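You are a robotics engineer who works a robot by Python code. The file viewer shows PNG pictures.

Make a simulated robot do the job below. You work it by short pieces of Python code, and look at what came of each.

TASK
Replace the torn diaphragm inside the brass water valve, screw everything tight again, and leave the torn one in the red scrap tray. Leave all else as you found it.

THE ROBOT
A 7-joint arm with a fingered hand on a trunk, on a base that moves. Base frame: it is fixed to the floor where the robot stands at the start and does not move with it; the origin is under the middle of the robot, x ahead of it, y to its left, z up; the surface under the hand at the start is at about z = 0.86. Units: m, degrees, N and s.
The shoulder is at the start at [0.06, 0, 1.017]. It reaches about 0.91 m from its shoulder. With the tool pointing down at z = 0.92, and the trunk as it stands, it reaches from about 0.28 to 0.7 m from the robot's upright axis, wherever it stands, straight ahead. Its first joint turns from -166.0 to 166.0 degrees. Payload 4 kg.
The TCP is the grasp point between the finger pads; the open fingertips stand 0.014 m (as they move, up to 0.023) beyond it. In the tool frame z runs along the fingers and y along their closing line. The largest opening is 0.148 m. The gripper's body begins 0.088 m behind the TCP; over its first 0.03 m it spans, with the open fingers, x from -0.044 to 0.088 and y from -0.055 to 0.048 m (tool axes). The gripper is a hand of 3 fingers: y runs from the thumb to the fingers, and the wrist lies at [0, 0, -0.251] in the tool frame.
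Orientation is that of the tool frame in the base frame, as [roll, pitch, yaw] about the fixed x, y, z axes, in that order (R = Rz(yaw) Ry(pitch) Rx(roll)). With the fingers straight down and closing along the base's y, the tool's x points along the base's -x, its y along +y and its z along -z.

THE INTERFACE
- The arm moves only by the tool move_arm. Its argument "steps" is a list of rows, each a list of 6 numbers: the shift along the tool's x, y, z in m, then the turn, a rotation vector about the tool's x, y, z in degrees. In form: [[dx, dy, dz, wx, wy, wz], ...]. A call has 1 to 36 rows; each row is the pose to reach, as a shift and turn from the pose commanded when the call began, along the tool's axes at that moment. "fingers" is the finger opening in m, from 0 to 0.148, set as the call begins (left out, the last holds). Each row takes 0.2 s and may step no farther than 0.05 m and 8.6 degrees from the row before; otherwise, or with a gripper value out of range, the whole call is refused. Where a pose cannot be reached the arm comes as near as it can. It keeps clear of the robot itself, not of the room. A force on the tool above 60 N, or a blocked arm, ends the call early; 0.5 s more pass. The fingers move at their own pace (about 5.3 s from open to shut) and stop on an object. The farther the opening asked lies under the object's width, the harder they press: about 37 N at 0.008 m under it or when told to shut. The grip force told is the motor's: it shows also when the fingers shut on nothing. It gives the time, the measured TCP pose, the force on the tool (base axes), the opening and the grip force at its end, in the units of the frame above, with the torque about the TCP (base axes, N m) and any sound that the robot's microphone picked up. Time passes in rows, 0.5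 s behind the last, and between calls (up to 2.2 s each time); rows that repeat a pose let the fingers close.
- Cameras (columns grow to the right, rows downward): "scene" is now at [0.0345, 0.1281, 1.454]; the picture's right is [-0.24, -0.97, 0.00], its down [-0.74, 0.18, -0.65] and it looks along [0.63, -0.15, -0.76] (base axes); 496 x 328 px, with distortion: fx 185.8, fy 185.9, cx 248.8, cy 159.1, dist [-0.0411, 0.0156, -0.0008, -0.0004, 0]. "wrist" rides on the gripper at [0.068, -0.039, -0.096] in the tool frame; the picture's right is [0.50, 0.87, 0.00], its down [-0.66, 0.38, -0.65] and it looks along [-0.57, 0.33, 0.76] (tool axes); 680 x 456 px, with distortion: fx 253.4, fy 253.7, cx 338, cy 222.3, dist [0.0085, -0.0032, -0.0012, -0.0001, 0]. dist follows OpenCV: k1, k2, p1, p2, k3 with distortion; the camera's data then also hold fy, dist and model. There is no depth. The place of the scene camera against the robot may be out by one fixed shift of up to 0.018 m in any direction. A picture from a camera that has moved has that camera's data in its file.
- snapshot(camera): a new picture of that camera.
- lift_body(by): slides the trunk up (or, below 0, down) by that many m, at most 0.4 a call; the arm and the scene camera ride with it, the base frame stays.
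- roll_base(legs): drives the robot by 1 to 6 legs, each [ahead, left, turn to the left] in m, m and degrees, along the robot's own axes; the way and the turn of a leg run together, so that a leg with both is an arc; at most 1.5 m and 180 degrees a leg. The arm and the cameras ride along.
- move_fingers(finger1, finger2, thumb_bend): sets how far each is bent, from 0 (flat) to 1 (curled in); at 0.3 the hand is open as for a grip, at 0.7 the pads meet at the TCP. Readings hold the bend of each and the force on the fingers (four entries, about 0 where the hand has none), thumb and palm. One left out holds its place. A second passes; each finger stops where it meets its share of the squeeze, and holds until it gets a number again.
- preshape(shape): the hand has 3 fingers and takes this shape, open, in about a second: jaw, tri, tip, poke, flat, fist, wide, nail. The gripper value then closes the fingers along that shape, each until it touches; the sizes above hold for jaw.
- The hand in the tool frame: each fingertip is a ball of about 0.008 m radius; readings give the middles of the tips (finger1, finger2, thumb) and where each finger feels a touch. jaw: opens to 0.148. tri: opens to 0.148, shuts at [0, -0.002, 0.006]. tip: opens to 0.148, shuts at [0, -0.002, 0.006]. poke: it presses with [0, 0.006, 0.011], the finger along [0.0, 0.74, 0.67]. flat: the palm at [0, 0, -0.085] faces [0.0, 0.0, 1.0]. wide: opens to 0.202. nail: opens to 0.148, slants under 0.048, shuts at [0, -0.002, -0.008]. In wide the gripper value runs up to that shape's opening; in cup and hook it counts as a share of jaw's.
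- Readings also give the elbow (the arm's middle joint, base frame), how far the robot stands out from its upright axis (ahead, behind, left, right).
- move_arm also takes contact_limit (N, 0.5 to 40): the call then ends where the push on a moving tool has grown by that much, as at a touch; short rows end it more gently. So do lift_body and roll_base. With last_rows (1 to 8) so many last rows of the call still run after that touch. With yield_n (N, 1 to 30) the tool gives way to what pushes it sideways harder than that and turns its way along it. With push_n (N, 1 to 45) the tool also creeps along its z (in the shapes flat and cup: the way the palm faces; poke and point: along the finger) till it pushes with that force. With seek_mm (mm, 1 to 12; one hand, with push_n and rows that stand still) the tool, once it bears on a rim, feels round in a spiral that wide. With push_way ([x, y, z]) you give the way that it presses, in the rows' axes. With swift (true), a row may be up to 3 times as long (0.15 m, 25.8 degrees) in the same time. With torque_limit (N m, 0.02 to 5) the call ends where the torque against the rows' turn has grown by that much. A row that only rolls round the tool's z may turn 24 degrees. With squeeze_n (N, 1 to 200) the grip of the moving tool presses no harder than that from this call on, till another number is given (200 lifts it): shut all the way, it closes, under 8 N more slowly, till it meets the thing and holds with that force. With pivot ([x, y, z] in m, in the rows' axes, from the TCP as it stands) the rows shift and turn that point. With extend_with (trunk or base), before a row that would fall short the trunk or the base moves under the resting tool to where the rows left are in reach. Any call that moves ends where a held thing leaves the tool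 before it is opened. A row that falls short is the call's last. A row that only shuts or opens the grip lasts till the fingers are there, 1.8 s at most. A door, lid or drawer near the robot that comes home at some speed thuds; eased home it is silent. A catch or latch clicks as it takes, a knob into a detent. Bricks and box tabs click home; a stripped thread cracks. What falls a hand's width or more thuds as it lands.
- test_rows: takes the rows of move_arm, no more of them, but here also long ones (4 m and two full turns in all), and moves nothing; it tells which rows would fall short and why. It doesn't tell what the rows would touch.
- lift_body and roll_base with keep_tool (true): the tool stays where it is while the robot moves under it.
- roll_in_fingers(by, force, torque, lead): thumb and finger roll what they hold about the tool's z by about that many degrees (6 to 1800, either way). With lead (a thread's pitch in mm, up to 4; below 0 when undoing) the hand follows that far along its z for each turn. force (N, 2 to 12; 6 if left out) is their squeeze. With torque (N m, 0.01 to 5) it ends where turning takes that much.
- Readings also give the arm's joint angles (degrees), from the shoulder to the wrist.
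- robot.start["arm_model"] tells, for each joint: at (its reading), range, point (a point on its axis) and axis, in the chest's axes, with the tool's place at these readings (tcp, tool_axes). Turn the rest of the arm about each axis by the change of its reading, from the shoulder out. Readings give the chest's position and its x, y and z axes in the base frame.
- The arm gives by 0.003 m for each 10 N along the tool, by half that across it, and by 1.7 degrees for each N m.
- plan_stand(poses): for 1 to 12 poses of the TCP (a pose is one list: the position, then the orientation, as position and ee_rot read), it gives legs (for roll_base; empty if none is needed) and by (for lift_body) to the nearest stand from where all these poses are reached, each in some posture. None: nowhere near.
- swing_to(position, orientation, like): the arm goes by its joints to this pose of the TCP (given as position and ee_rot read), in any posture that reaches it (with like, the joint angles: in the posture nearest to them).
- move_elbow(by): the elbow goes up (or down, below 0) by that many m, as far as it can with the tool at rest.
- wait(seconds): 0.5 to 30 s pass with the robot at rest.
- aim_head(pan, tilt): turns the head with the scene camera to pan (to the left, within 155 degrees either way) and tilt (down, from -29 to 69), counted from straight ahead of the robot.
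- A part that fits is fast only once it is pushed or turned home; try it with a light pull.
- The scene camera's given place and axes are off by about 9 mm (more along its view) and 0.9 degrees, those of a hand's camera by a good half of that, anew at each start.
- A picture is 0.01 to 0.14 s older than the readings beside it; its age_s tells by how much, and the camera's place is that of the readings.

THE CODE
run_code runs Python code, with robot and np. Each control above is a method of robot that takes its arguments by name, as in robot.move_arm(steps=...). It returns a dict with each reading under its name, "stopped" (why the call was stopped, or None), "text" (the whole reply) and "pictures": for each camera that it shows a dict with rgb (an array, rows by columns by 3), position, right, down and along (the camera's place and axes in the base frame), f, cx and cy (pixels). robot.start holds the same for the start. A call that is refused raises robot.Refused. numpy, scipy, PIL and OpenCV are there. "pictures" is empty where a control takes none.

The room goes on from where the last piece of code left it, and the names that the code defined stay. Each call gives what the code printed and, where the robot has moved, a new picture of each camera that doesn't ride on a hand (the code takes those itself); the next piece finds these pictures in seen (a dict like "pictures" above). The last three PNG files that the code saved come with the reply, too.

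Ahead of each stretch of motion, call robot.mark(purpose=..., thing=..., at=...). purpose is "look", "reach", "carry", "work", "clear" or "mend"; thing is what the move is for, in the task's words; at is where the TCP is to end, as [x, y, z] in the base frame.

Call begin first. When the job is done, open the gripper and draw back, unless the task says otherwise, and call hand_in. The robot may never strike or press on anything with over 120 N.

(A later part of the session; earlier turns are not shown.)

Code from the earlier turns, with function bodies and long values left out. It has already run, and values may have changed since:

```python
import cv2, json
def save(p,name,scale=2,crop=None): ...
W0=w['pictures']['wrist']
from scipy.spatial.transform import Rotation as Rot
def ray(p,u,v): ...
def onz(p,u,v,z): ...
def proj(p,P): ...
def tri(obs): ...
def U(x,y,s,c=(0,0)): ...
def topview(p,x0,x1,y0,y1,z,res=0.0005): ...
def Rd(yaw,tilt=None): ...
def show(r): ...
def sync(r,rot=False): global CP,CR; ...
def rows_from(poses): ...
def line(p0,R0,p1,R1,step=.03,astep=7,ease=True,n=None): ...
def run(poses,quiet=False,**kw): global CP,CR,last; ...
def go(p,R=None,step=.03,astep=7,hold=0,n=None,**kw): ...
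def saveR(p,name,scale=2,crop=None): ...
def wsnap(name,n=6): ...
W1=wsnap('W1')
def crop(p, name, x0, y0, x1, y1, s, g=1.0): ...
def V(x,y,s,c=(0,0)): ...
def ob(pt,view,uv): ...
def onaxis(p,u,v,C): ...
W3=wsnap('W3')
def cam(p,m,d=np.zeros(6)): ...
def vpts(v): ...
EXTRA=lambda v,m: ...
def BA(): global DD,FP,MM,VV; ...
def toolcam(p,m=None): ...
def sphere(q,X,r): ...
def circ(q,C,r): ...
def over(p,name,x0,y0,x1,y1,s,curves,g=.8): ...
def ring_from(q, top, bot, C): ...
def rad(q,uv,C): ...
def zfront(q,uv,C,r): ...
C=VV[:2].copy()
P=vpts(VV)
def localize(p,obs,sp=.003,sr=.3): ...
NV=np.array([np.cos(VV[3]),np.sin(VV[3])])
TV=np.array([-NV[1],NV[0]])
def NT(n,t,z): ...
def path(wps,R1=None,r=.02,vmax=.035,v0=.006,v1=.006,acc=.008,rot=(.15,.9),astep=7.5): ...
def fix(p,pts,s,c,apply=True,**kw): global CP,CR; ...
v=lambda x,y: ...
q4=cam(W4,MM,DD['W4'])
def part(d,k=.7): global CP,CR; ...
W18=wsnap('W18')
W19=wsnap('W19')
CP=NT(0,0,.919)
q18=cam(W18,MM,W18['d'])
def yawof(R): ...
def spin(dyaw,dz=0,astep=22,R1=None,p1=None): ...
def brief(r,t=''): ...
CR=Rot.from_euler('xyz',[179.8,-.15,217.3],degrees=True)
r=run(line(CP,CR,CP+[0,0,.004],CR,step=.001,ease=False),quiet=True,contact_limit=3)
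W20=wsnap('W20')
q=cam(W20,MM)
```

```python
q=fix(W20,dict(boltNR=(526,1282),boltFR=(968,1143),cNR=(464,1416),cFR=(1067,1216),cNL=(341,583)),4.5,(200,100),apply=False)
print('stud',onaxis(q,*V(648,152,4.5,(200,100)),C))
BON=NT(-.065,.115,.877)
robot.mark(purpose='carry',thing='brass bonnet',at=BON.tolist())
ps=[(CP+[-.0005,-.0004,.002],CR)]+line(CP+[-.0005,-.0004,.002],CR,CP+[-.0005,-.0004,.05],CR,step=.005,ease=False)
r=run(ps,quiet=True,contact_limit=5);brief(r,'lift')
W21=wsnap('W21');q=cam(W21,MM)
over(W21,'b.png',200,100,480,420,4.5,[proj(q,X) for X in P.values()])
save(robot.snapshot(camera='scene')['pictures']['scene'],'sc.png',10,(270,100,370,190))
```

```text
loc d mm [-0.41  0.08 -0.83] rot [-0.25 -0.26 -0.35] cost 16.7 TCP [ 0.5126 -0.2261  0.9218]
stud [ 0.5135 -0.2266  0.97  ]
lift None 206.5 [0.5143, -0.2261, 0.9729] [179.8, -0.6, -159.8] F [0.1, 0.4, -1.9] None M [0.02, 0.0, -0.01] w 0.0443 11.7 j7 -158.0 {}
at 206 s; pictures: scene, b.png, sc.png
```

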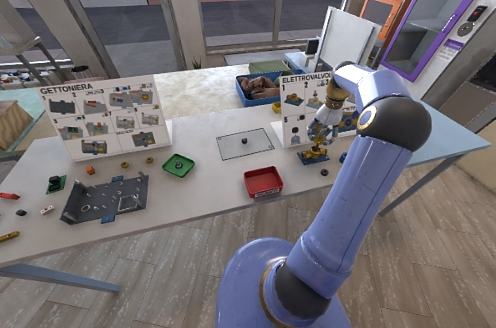

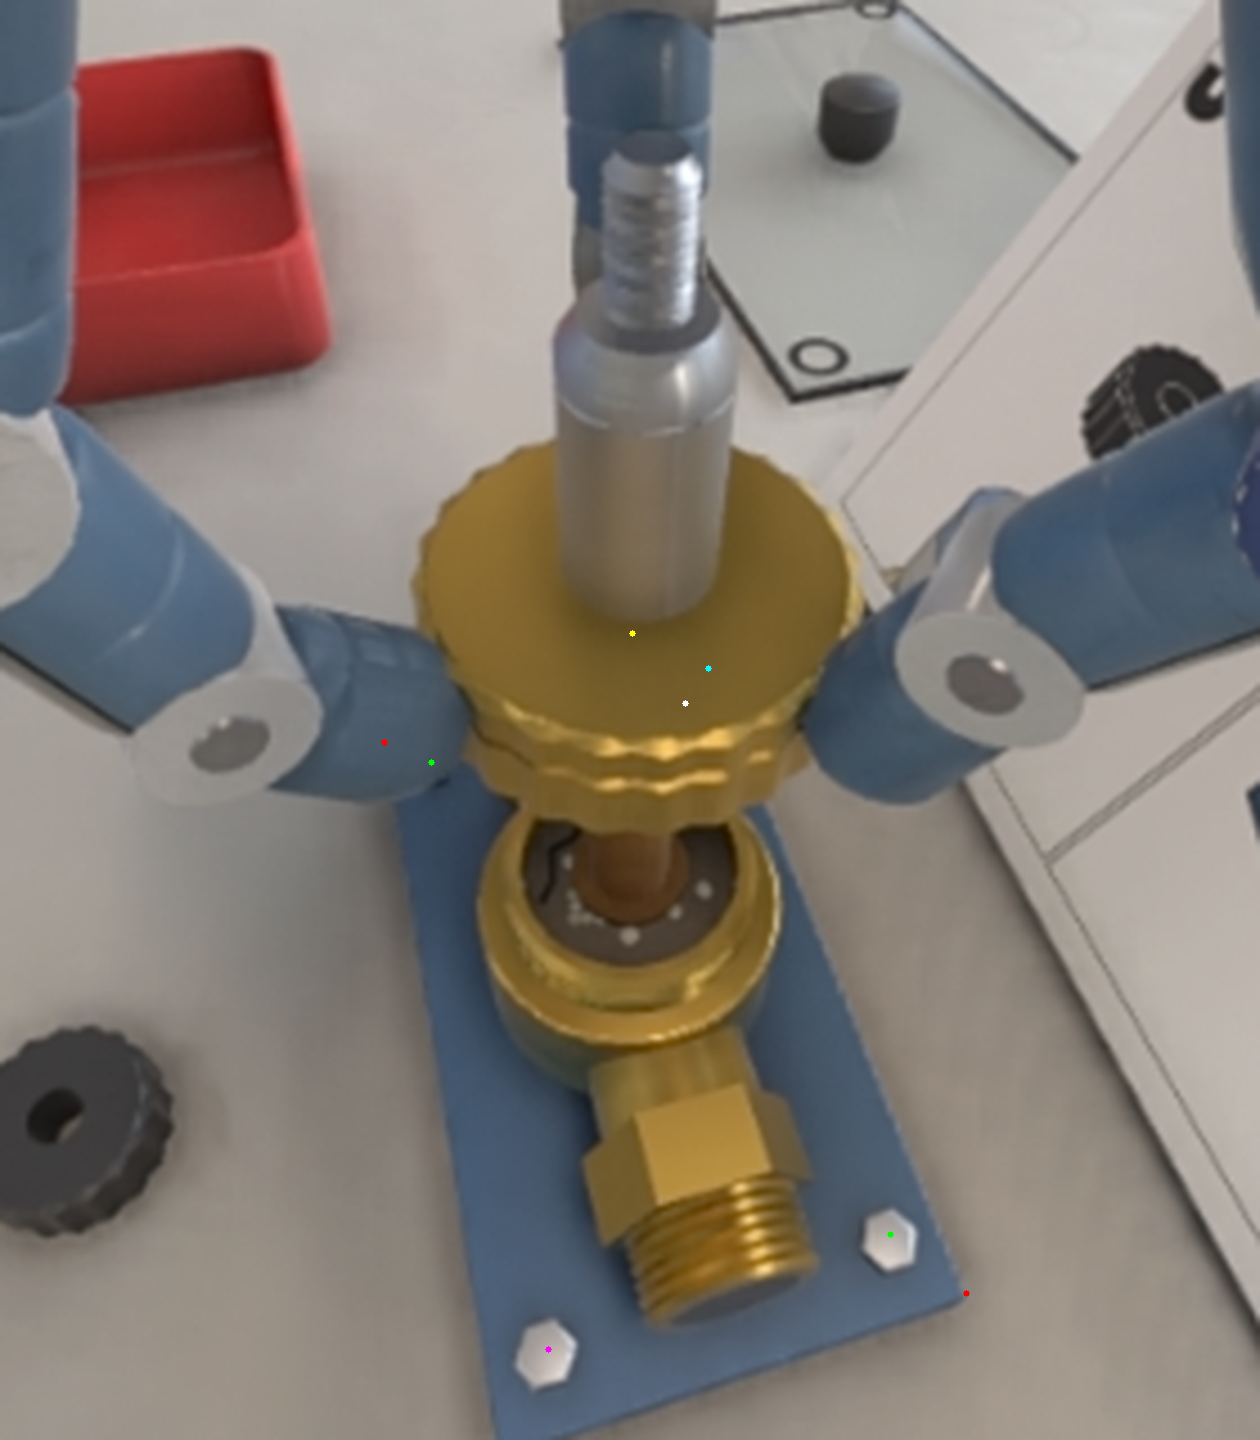

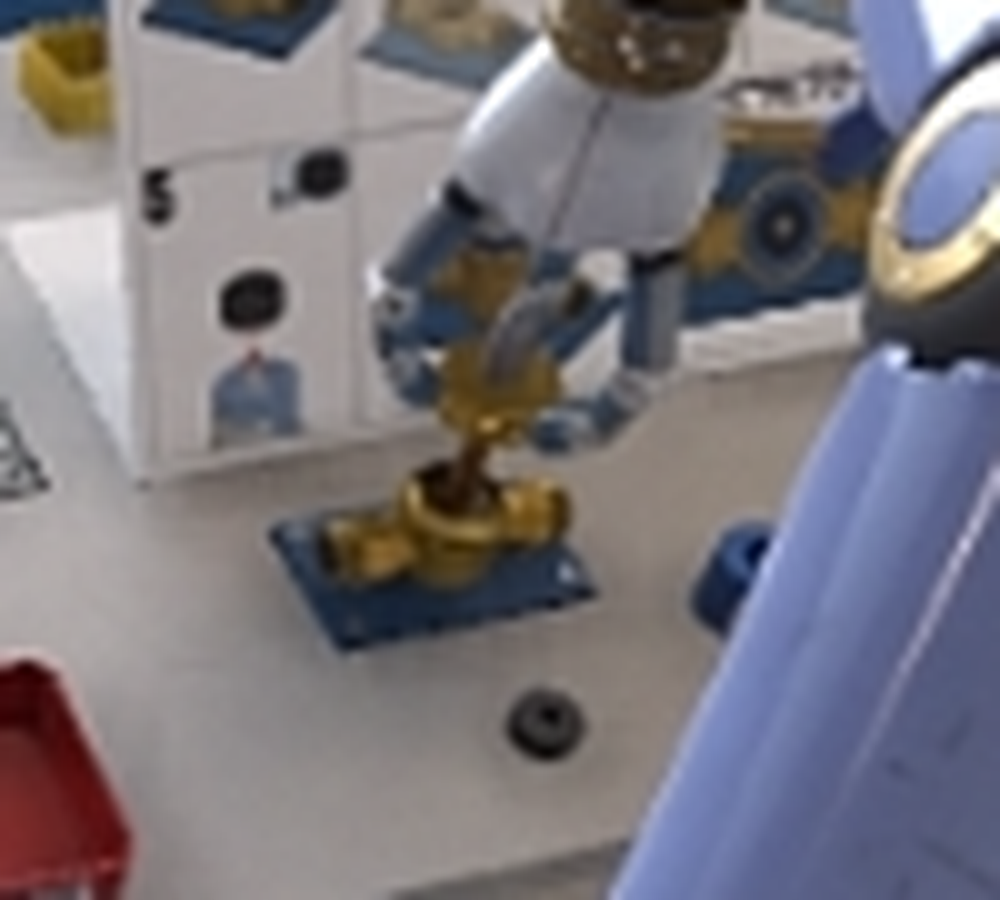

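```python
def nt(X): X=np.array(X);return np.array([(X[:2]-C)@NV,(X[:2]-C)@TV,X[2]]).round(4)
q3=cam(W3,MM,DD['W3']);q1=cam(W1,MM,DD['W1']);q0=cam(W0,MM,DD['W0'])
print('tray rim corner',nt(tri([(q3,*V(303,815,2.4)),(q4,*V(125,853,2.4)),(q,*V(298,235,4.5,(200,100)))])[0]))
print('tray floor middle',nt(onz(q0,*U(717,447,2),.863)),onz(q0,*U(717,447,2),.863))
r=run(path([CP+[0,0,.015],NT(-.065,.115,.985),NT(-.065,.115,.887)],Rd(157),r=[.01,.045],rot=(.1,.8)))
r=run(line(CP,CR,NT(-.065,.115,.871),CR,step=.002,ease=False),contact_limit=3,quiet=True);brief(r)
W22=wsnap('W22');saveR(W22,'w.png',2.4)
```

```text
tray rim corner [-0.0332  0.2004  0.9007]
tray floor middle [-0.0797  0.258   0.863 ] [0.54698454 0.04171656 0.863     ]
{'stopped': None, 'time_s': 209.0, 'position': [0.5016, -0.0934, 0.8876], 'ee_rot': [-179.6, -0.5, 157.6], 'ft_force': [0.2, 0.1, -2.4], 'moment': [-0.03, -0.04, -0.01], 'grip_width': 0.0443, 'grip_force': 11.8, 'finger forces': [10.3, 11.4, 0.1, 0.0, 11.0, 0.0], 'fingertips': [[0.0248, 0.0143, 0.0042], [-0.026, 0.0145, 0.0059], [0.0006, -0.0308, 0.006]], 'joint angles': [44.6, 19.8, 23.0, 113.1, -10.6, 49.4, -108.5]}
cmd [ 0.5013 -0.0946  0.887 ] err [0.0003 0.0012 0.0006]
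time_s: 211.2
position: [0.5018, -0.094, 0.8755]
ee_rot: [-179.6, -0.4, 157.6]
ft_force: [-0.8, -0.5, 0.6]
moment: [0.0, -0.05, 0.01]
grip_width: 0.0447
grip_force: 11.9
shape: tip
bend: [0.59, 0.58, 0.58]
finger forces: [10.8, 11.9, 0.0, 0.1, 11.5, 0.0]
fingertips: [[0.0248, 0.0143, 0.0042], [-0.0261, 0.0142, 0.0067], [-0.0005, -0.0285, 0.0051]]
touch: [[0.0205, 0.0105, 0.0061], [-0.0211, 0.012, 0.0062], [0.0002, -0.0243, 0.0057]]
joint angles: [44.3, 20.9, 22.6, 113.8, -11.3, 47.5, -108.0]
elbow: [0.3105, 0.0836, 1.318]
joints allow a turn about the tool's z of: [340.0, -110.0]
trunk travel left (down, up): [-0.453, 0.137]
robot x, y, heading: [0.1845, 0.2477, -25.1]
stands out: [0.49, 0.345, 0.322, 0.321]
chest position: [0.1894, 0.2442, 1.0188]
chest axes: [[0.9053, -0.4248, -0.0001], [0.4248, 0.9053, 0.0], [0.0001, 0.0, 1.0]]
head pan, tilt: [-13.7, 49.7]
stopped in row 9: the force on the tool changed by as much as was asked; the commanded pose now lies on the row's line, as far along as the tool got
 stopped in row 9: the force on the tool changed by as much as was asked; the commanded pose now lies on the row's line, as far along as the tool got 211.2 [0.5018, -0.094, 0.8755] [-179.6, -0.4, 157.6] F [-0.8, -0.5, 0.6] None M [0.0, -0.05, 0.01] w 0.0447 11.9 j7 -108.0 {}
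at 211 s; pictures: scene, w.png
```

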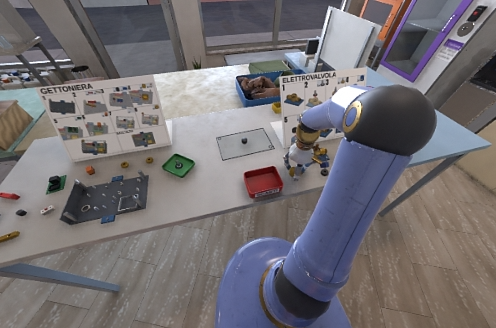

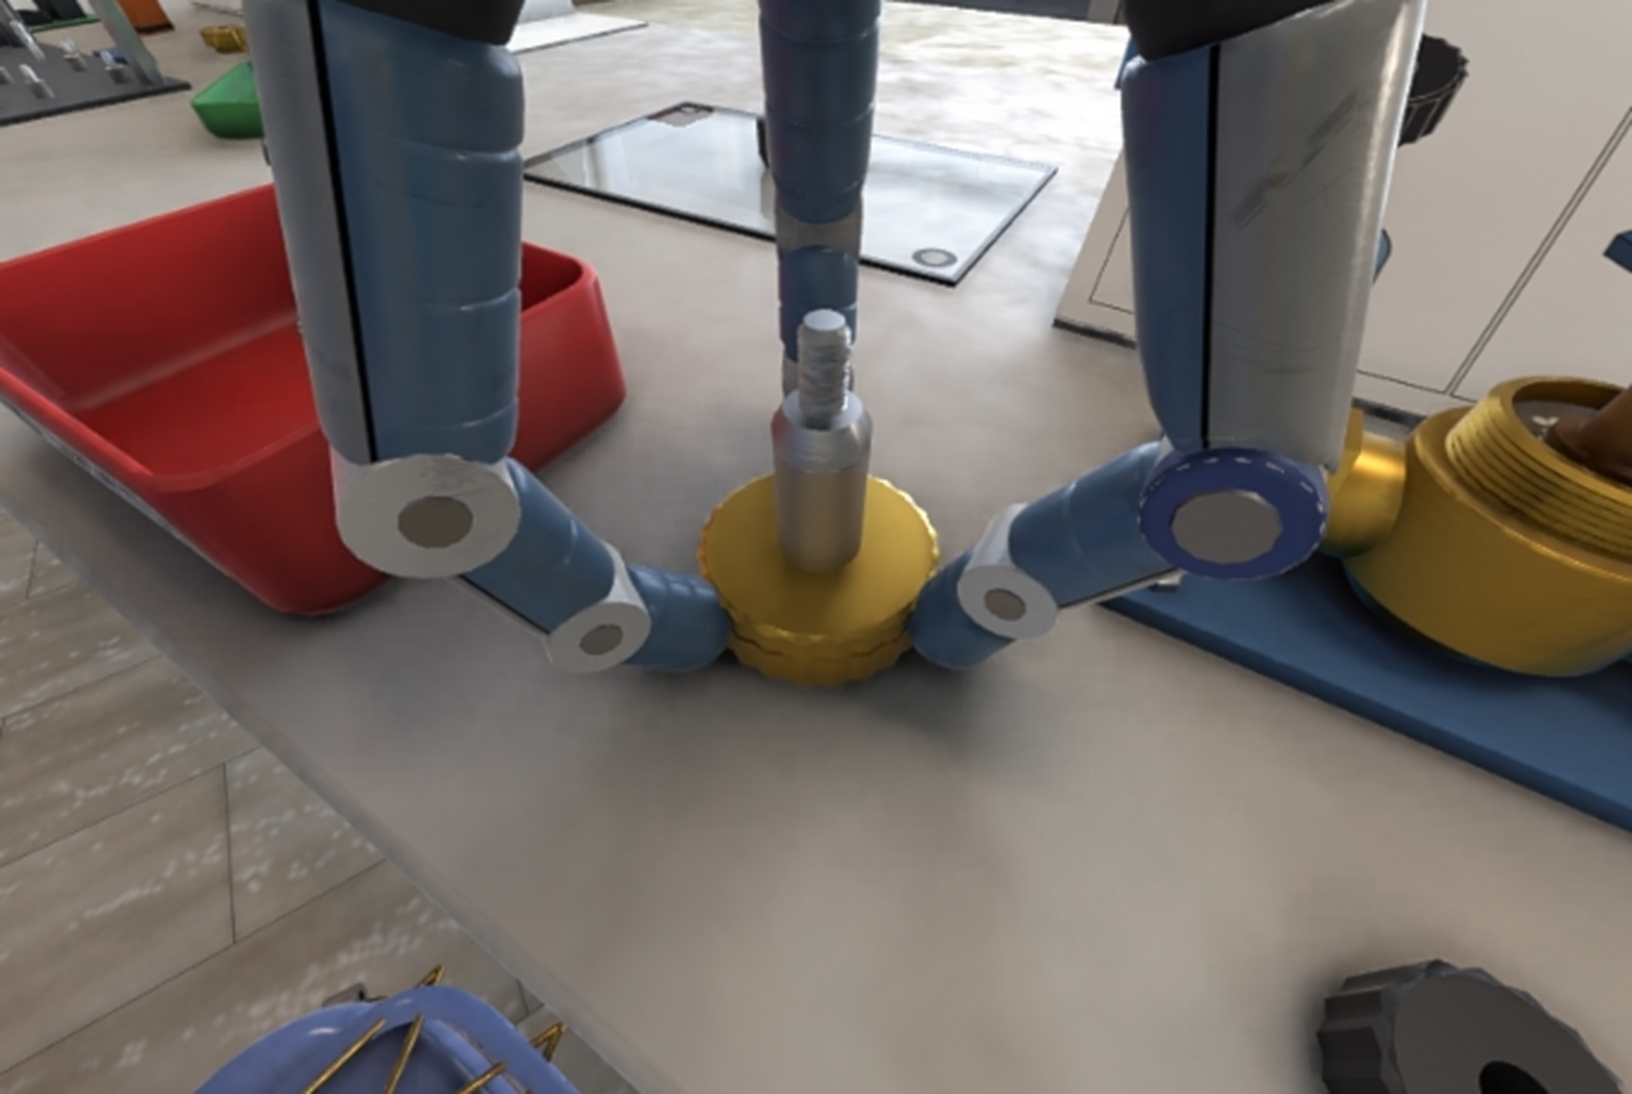

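```python
CP[2]=.8752;W22['CP']=CP.copy();BON=CP.copy()
robot.mark(purpose='clear',thing='brass bonnet',at=(CP+[0,0,.075]).tolist())
ps=[(CP+[0,0,dz],CR) for dz in(0,0,.001,.005,.015,.03,.048,.064,.075)]
r=run(ps,fingers=.062,quiet=True);brief(r)
W23=wsnap('W23');saveR(W23,'a.png',2.4)
robot.mark(purpose='reach',thing='torn diaphragm',at=NT(0,0,.93).tolist())
CR=Rot.from_euler('xyz',[-179.75,-.3,157.45],degrees=True)
r=run(path([NT(-.06,.105,.98),NT(0,0,.985),NT(0,0,.962)],Rd(127),r=[.03,.02],rot=(.1,.8)),fingers=.032)
W24=wsnap('W24');q=cam(W24,MM)
over(W24,'b.png',230,170,450,380,6,[proj(q,X) for X in P.values()])
```

```text
None 214.3 [0.5029, -0.093, 0.951] [-179.6, -0.4, 157.6] F [0.1, 0.0, -0.8] None M [0.01, 0.01, -0.01] w 0.0616 0.1 j7 -111.4 {}
{'stopped': None, 'time_s': 216.6, 'position': [0.5135, -0.226, 0.9618], 'ee_rot': [179.9, -0.2, 127.1], 'ft_force': [0.5, 0.2, -0.2], 'moment': [0.02, -0.01, 0.01], 'grip_width': 0.0324, 'grip_force': 0.1, 'finger forces': [0.0, 0.1, 0.0, 0.0, 0.0, 0.1], 'fingertips': [[0.0214, 0.0121, 0.0061], [-0.0198, 0.0115, 0.0054], [-0.0008, -0.0237, 0.0063]], 'joint angles': [43.9, 31.8, 15.2, 78.7, -8.3, 70.8, -90.3]}
cmd [ 0.513  -0.2262  0.962 ] err [ 0.0005  0.0002 -0.0002]
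at 217 s; pictures: scene, a.png, b.png
```

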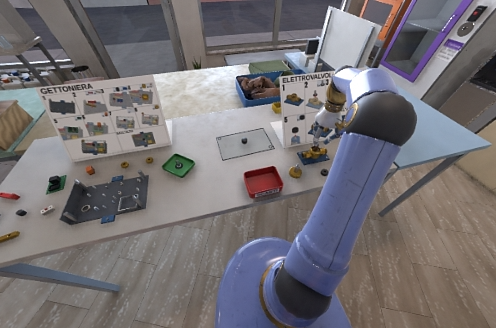

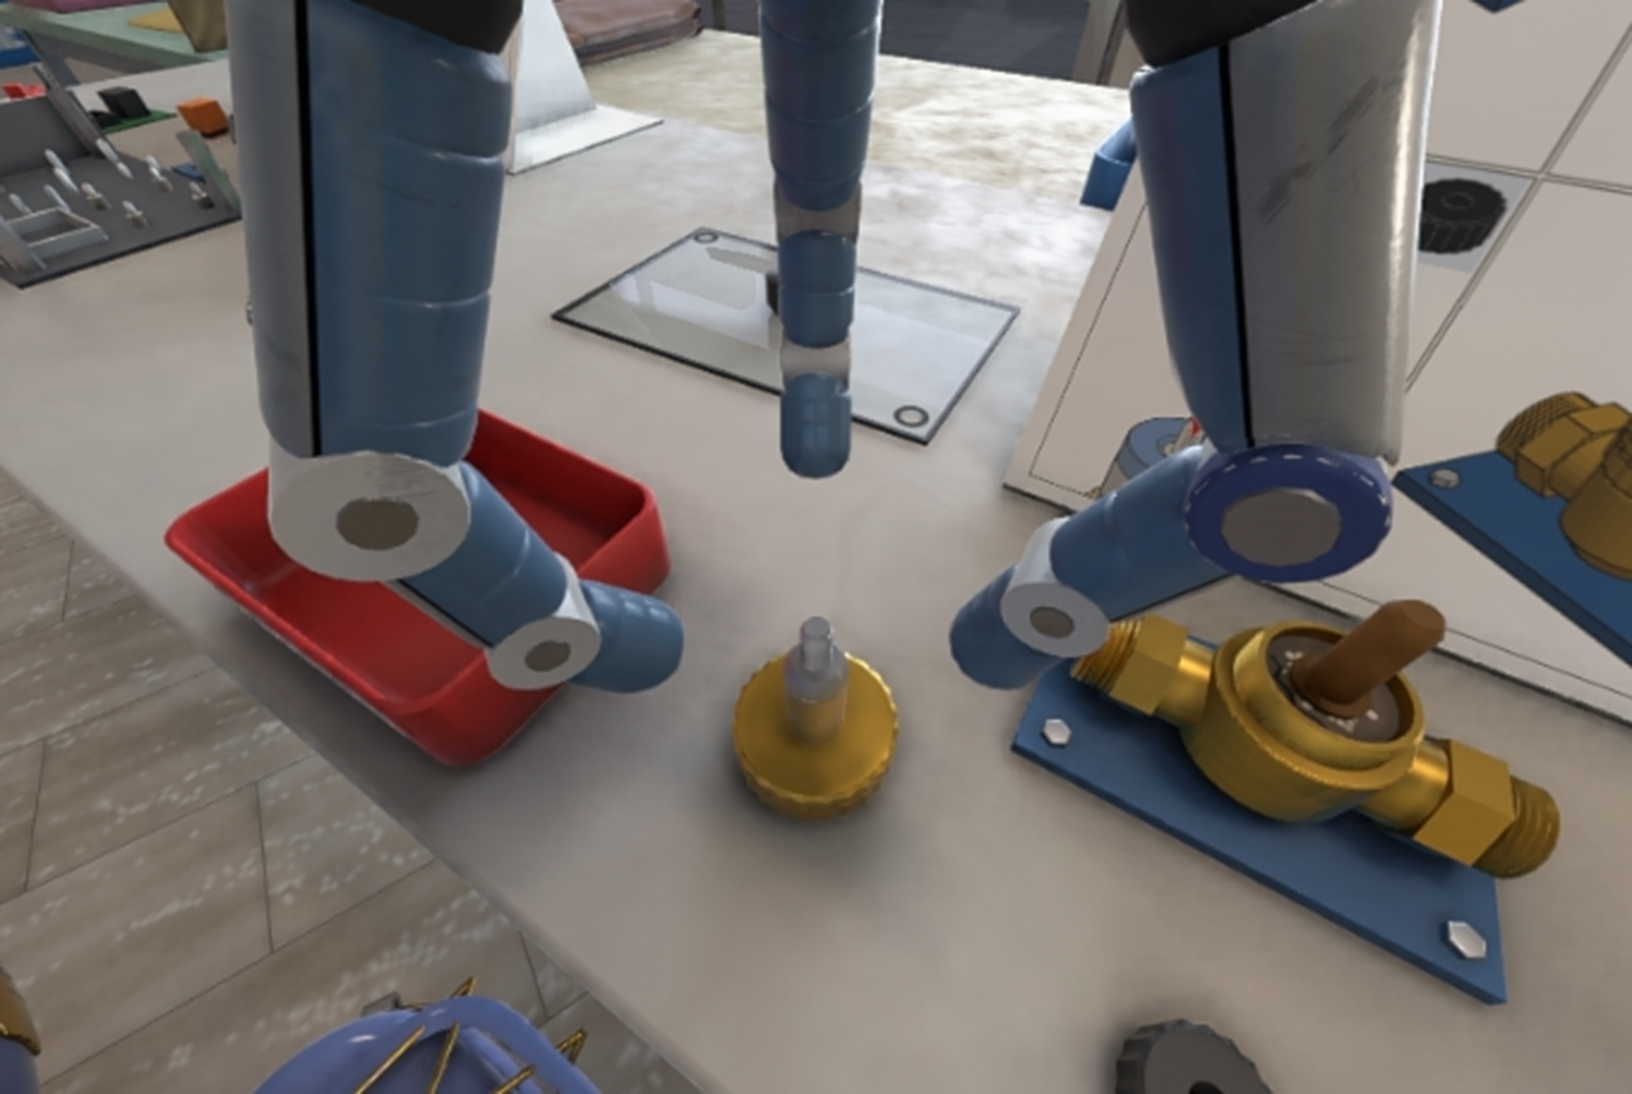

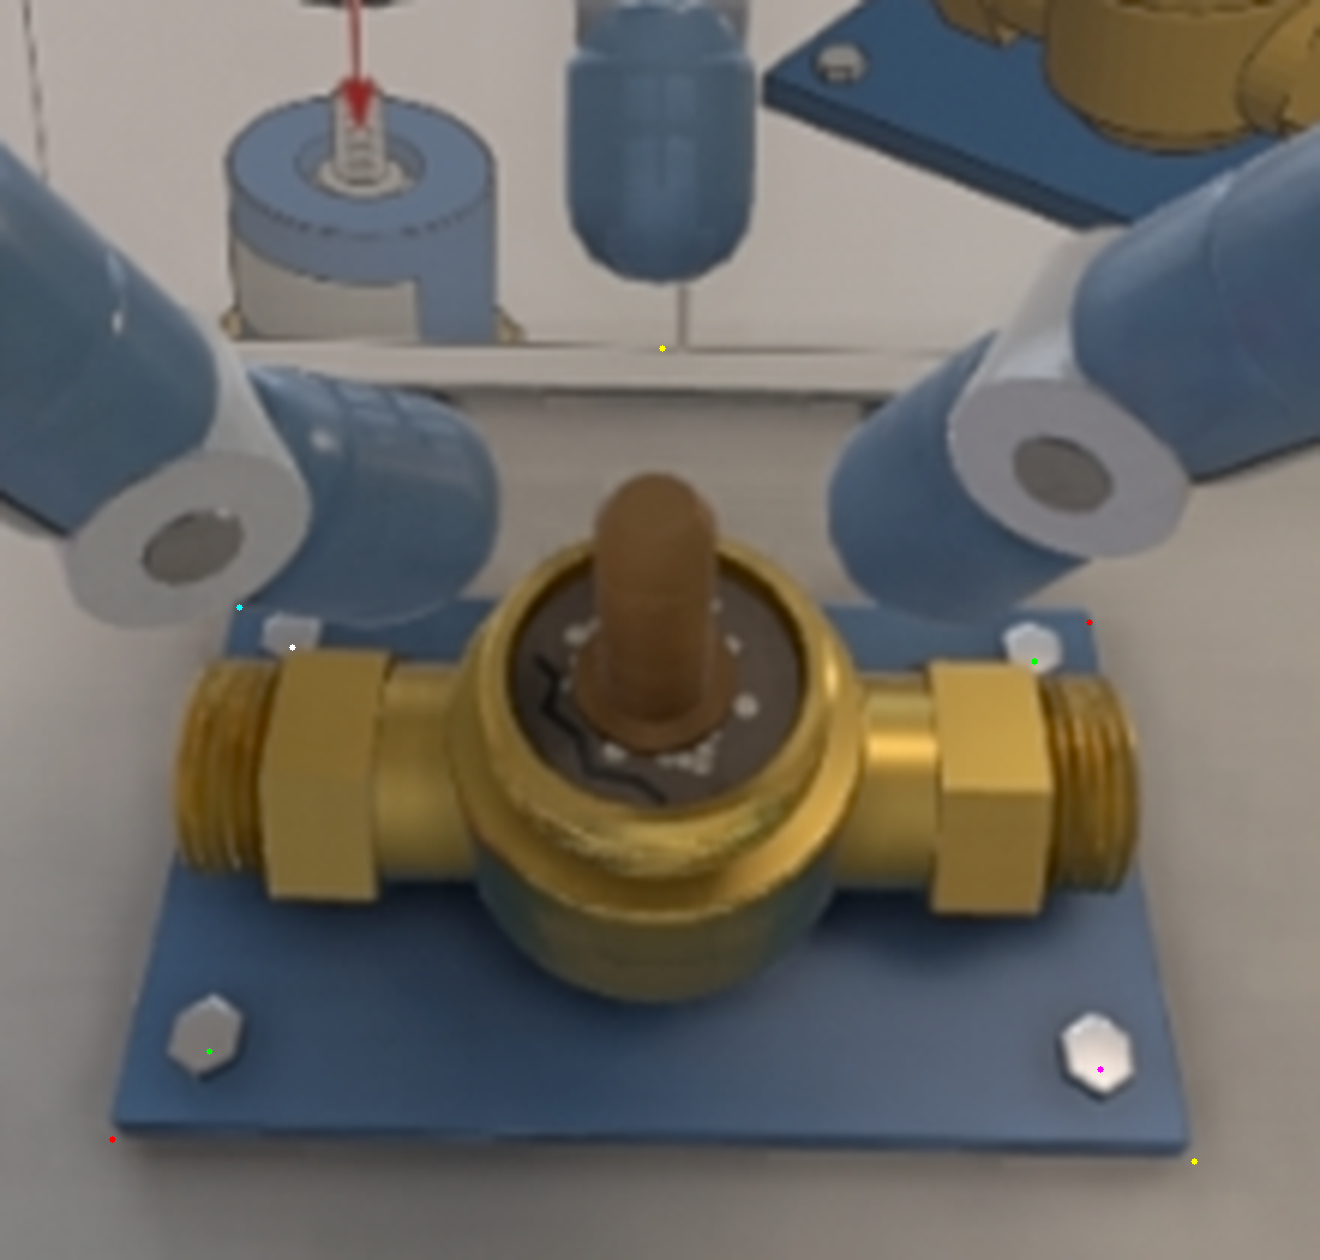

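```python
q23=fix(W23,dict(boltNL=(1057,731),boltNR=(1468,939),cNL=(1010,747),cNR=(1506,1003)),2.4,(0,0),apply=False)
q=q24=fix(W24,dict(boltNL=(206,1034),boltNR=(1098,1053),boltFR=(1033,647),cNL=(109,1122),cNR=(1190,1145),cFR=(1088,610)),6,(230,170),apply=False)
v=lambda x,y:V(x,y,6,(230,170))
print('plunger top',tri([(q23,*V(1418,617,2.4)),(q,*v(656,512))]),onaxis(q,*v(656,512),C),'r',rad(q,v(595,560),C),rad(q,v(717,560),C))
print('rim inner',ring_from(q,v(657,543),v(657,808),C),rad(q,v(506,670),C),rad(q,v(807,670),C),'rim outer r',rad(q,v(482,690),C),rad(q,v(830,690),C))
rr=(rad(q,v(576,685),C)-rad(q,v(736,685),C))/2;print('washer r',rr,'z',zfront(q,v(656,750),C,rr),'plunger foot z',zfront(q,v(656,720),C,.006))
print('rim z',zfront(q,v(657,808),C,.0165))
print('bonnet stud',onz(q23,*V(817,630,2.4),.924),BON)
```

```text
loc d mm [ 2.17 -0.29  0.52] rot [0.36 0.18 0.02] cost 47.3 TCP [ 0.5034 -0.0949  0.9507]
loc d mm [-1.32  0.33 -1.3 ] rot [ 0.06  0.01 -0.08] cost 1.3 TCP [ 0.5116 -0.2259  0.9607]
plunger top (array([ 0.5135, -0.2262,  0.9353]), [0.0001, 0.0001]) [ 0.5131 -0.226   0.9362] r 0.0062 -0.0058
rim inner (0.9078, np.float64(0.0162)) 0.0162 -0.016 rim outer r 0.0189 -0.0187
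washer r 0.00875 z 0.9057 plunger foot z 0.9071
rim z 0.9084
bonnet stud [ 0.50129613 -0.0954735   0.924     ] [ 0.50126015 -0.09460838  0.8752    ]
at 217 s; pictures: none, as the robot has not moved
```

```python
part(W24['d'],.6)
r=go(NT(0,0,.933),Rd(127),step=.012,fingers=.022,quiet=True);brief(r)
r=go(CP,fingers=0,squeeze_n=8,hold=1,quiet=True);brief(r);print(r['fingertips'],r['finger forces'])
W25=wsnap('W25');q=cam(W25,MM)
over(W25,'a.png',230,170,450,380,6,[proj(q,X) for X in P.values()])
robot.mark(purpose='carry',thing='torn diaphragm',at=[.55,.05,.897])
r=run(line(CP,CR,CP+[0,0,.025],CR,step=.005,ease=False),contact_limit=5,quiet=True);brief(r)
W26=wsnap('W26');saveR(W26,'w.png',2.4)
save(topview(q0,.44,.66,-.06,.16,.9007,.0002),'t.png',1)
```

```text
None 217.8 [0.5145, -0.2261, 0.9341] [179.9, -0.1, 127.1] F [0.3, 0.1, 0.9] None M [-0.03, 0.01, -0.02] w 0.0227 0.0 j7 -89.8 {}
 None 219.2 [0.5145, -0.226, 0.934] [179.9, -0.1, 127.1] F [-0.2, -0.1, 0.5] [-0.42, 0.06, 0.08] M [-0.02, 0.03, 0.02] w 0.0088 5.3 j7 -89.8 {}
[[0.0103, 0.0049, 0.0053], [-0.0114, 0.0057, 0.0051], [-0.0005, -0.0108, 0.0057]] [4.0, 5.2, 0.1, 0.0, 5.1, 0.1]
 None 220.8 [0.5153, -0.2253, 0.9595] [179.9, -0.1, 127.1] F [-0.3, 0.3, 0.2] None M [0.01, 0.01, 0.04] w 0.0089 5.9 j7 -90.1 {}
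at 221 s; pictures: scene, a.png, w.png, t.png
```

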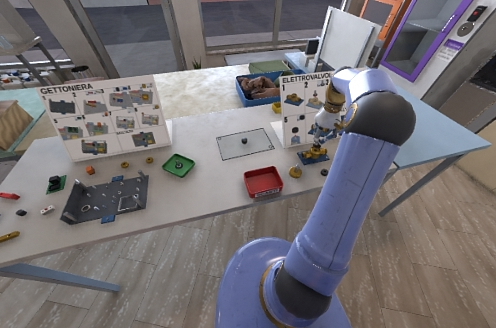

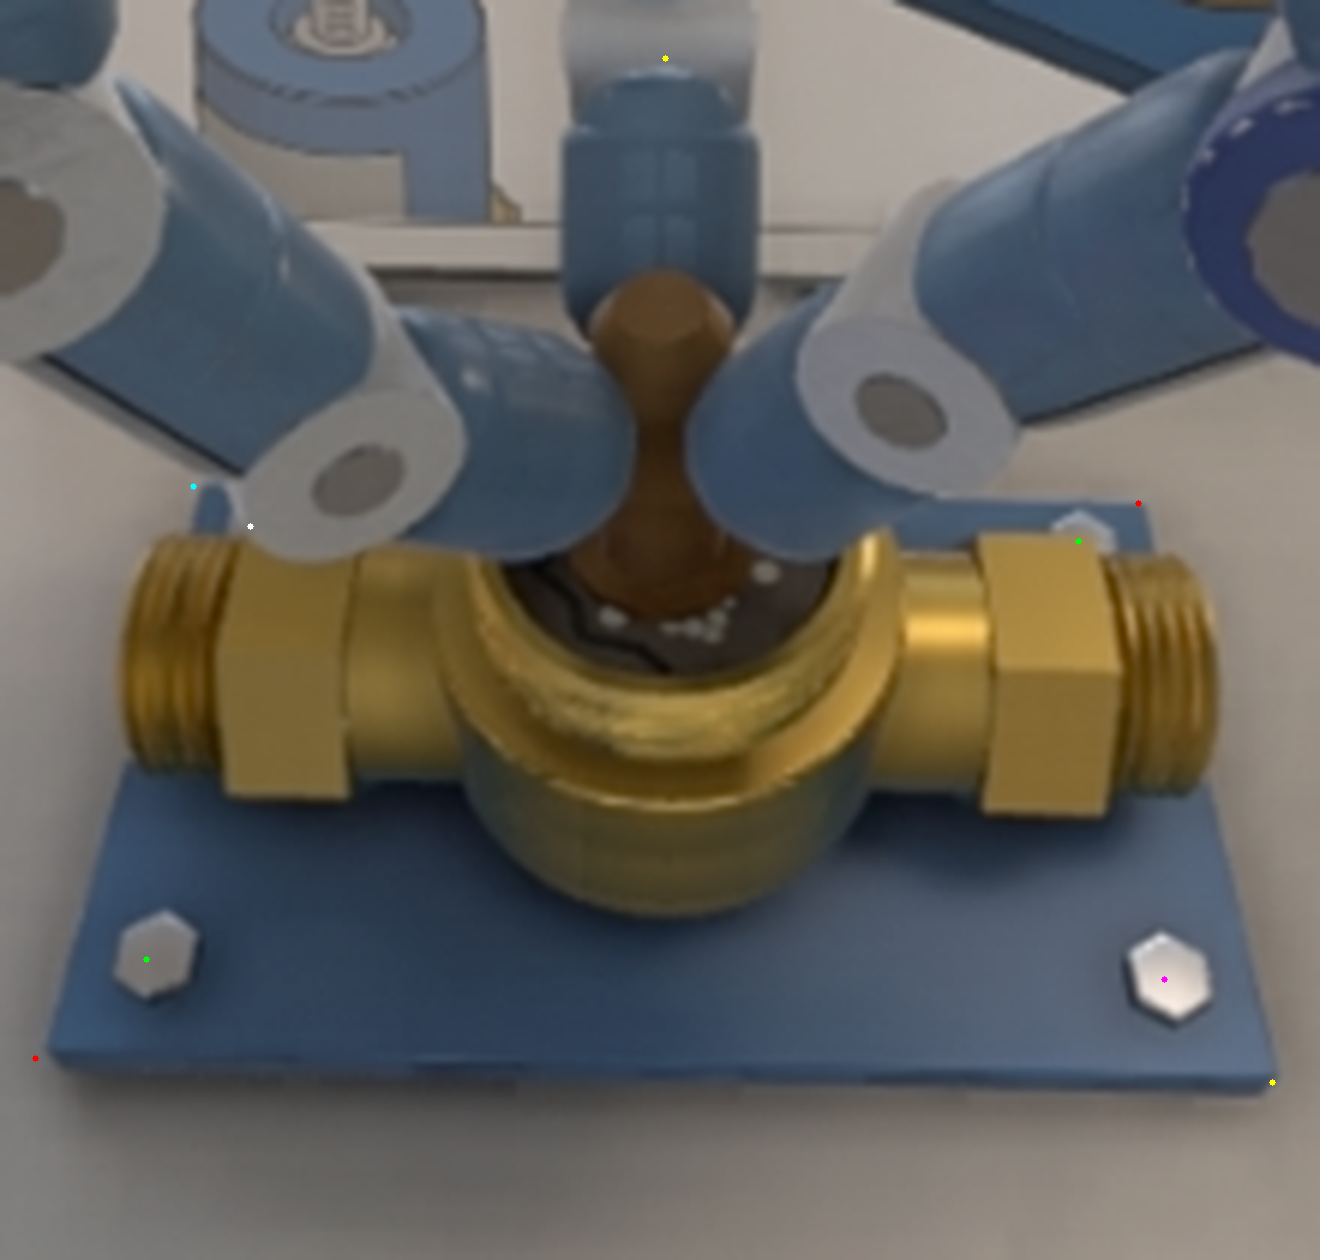

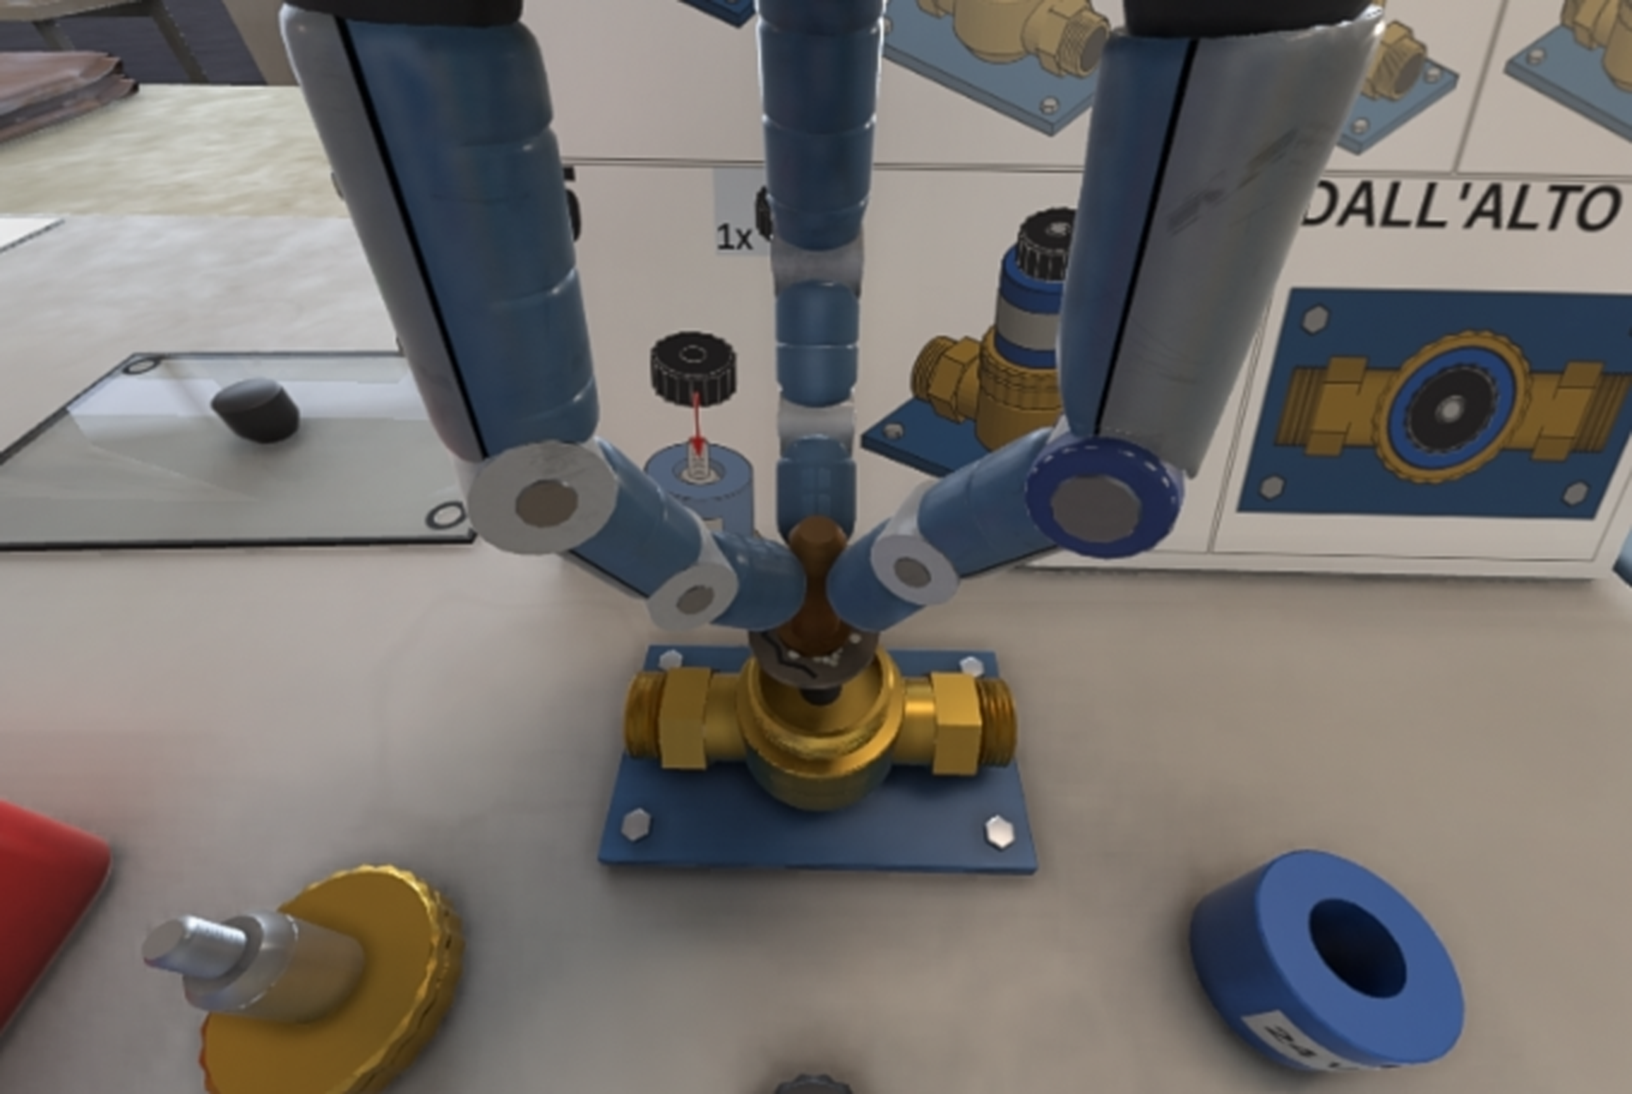

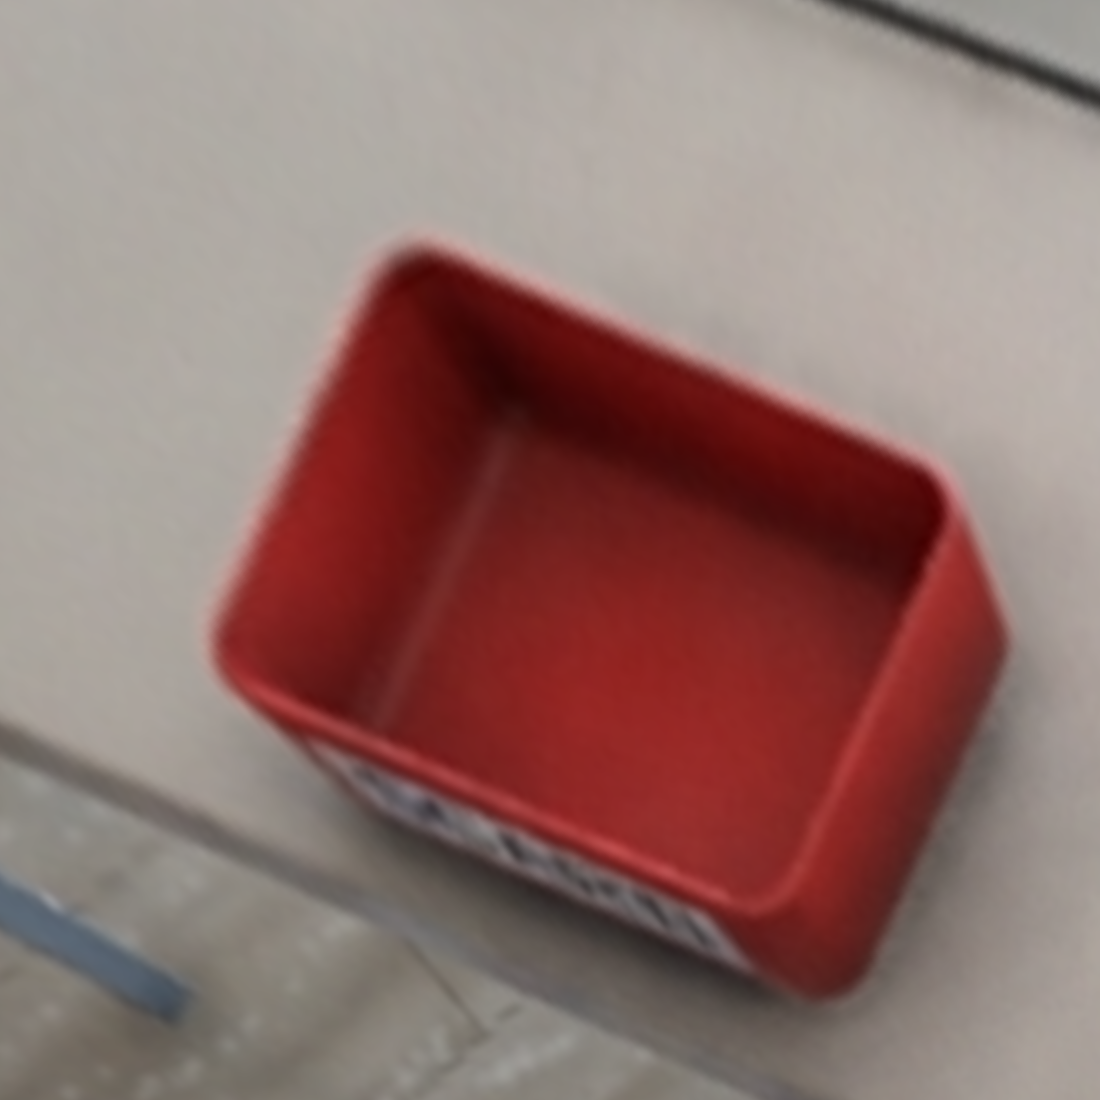

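```python
qt=toolcam(W26)
def onplane(q,uv,n,c):
    o,d=ray(q,*uv);n=np.array(n);return o+d*(c-o@n)/(d@n)
for nm,uv in[('f1 distal',(695,598)),('f1 mid',(546,502))]:
    X=onplane(qt,V(*uv,2.4),[.5,-.866,0],.009);print(nm,round(X@[.866,.5,0],4),round(X[2],4))
for nm,uv in[('th distal',(911,571)),('th mid',(1097,507))]:
    X=onplane(qt,V(*uv,2.4),[1,0,0],.009);print(nm,X.round(4))
q25=fix(W25,dict(boltNL=(156,953),boltNR=(1169,975),cNL=(46,1050),cNR=(1278,1077),cFR=(1145,502)),6,(230,170),apply=False)
TR=np.array([.5446,.0434])-.007*NV
r=run(path([CP+[0,0,.03],[*TR,.985],[*TR,.925]],Rd(127),r=[.015,.04]),quiet=True);brief(r)
W27=wsnap('W27');saveR(W27,'w.png',2.4)
q=cam(W27,MM)
im=topview(q,TR[0]-.1,TR[0]+.1,TR[1]-.1,TR[1]+.1,.9007,.0002)
for a in(30,150,270):
    dd=CR.apply([np.cos(np.radians(a)),np.sin(np.radians(a)),0]);cv2.line(im,(500,500),(int(500-dd[1]*.048/.0002),int(500-dd[0]*.048/.0002)),(0,255,0),2)
save(im,'t.png',1)
```

```text
f1 distal 0.0286 -0.0121
f1 mid 0.0433 -0.0409
th distal [ 0.009  -0.0229 -0.0155]
th mid [ 0.009  -0.0442 -0.0405]
loc d mm [-0.31  1.01  0.31] rot [-0.07 -0.01 -0.16] cost 2.5 TCP [ 0.5127 -0.2252  0.9333]
 None 223.9 [0.541, 0.047, 0.927] [179.9, -0.2, 127.1] F [-0.2, 0.7, -0.9] None M [0.01, 0.02, 0.04] w 0.0086 7.9 j7 -64.7 {}
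at 224 s; pictures: scene, w.png, t.png
```

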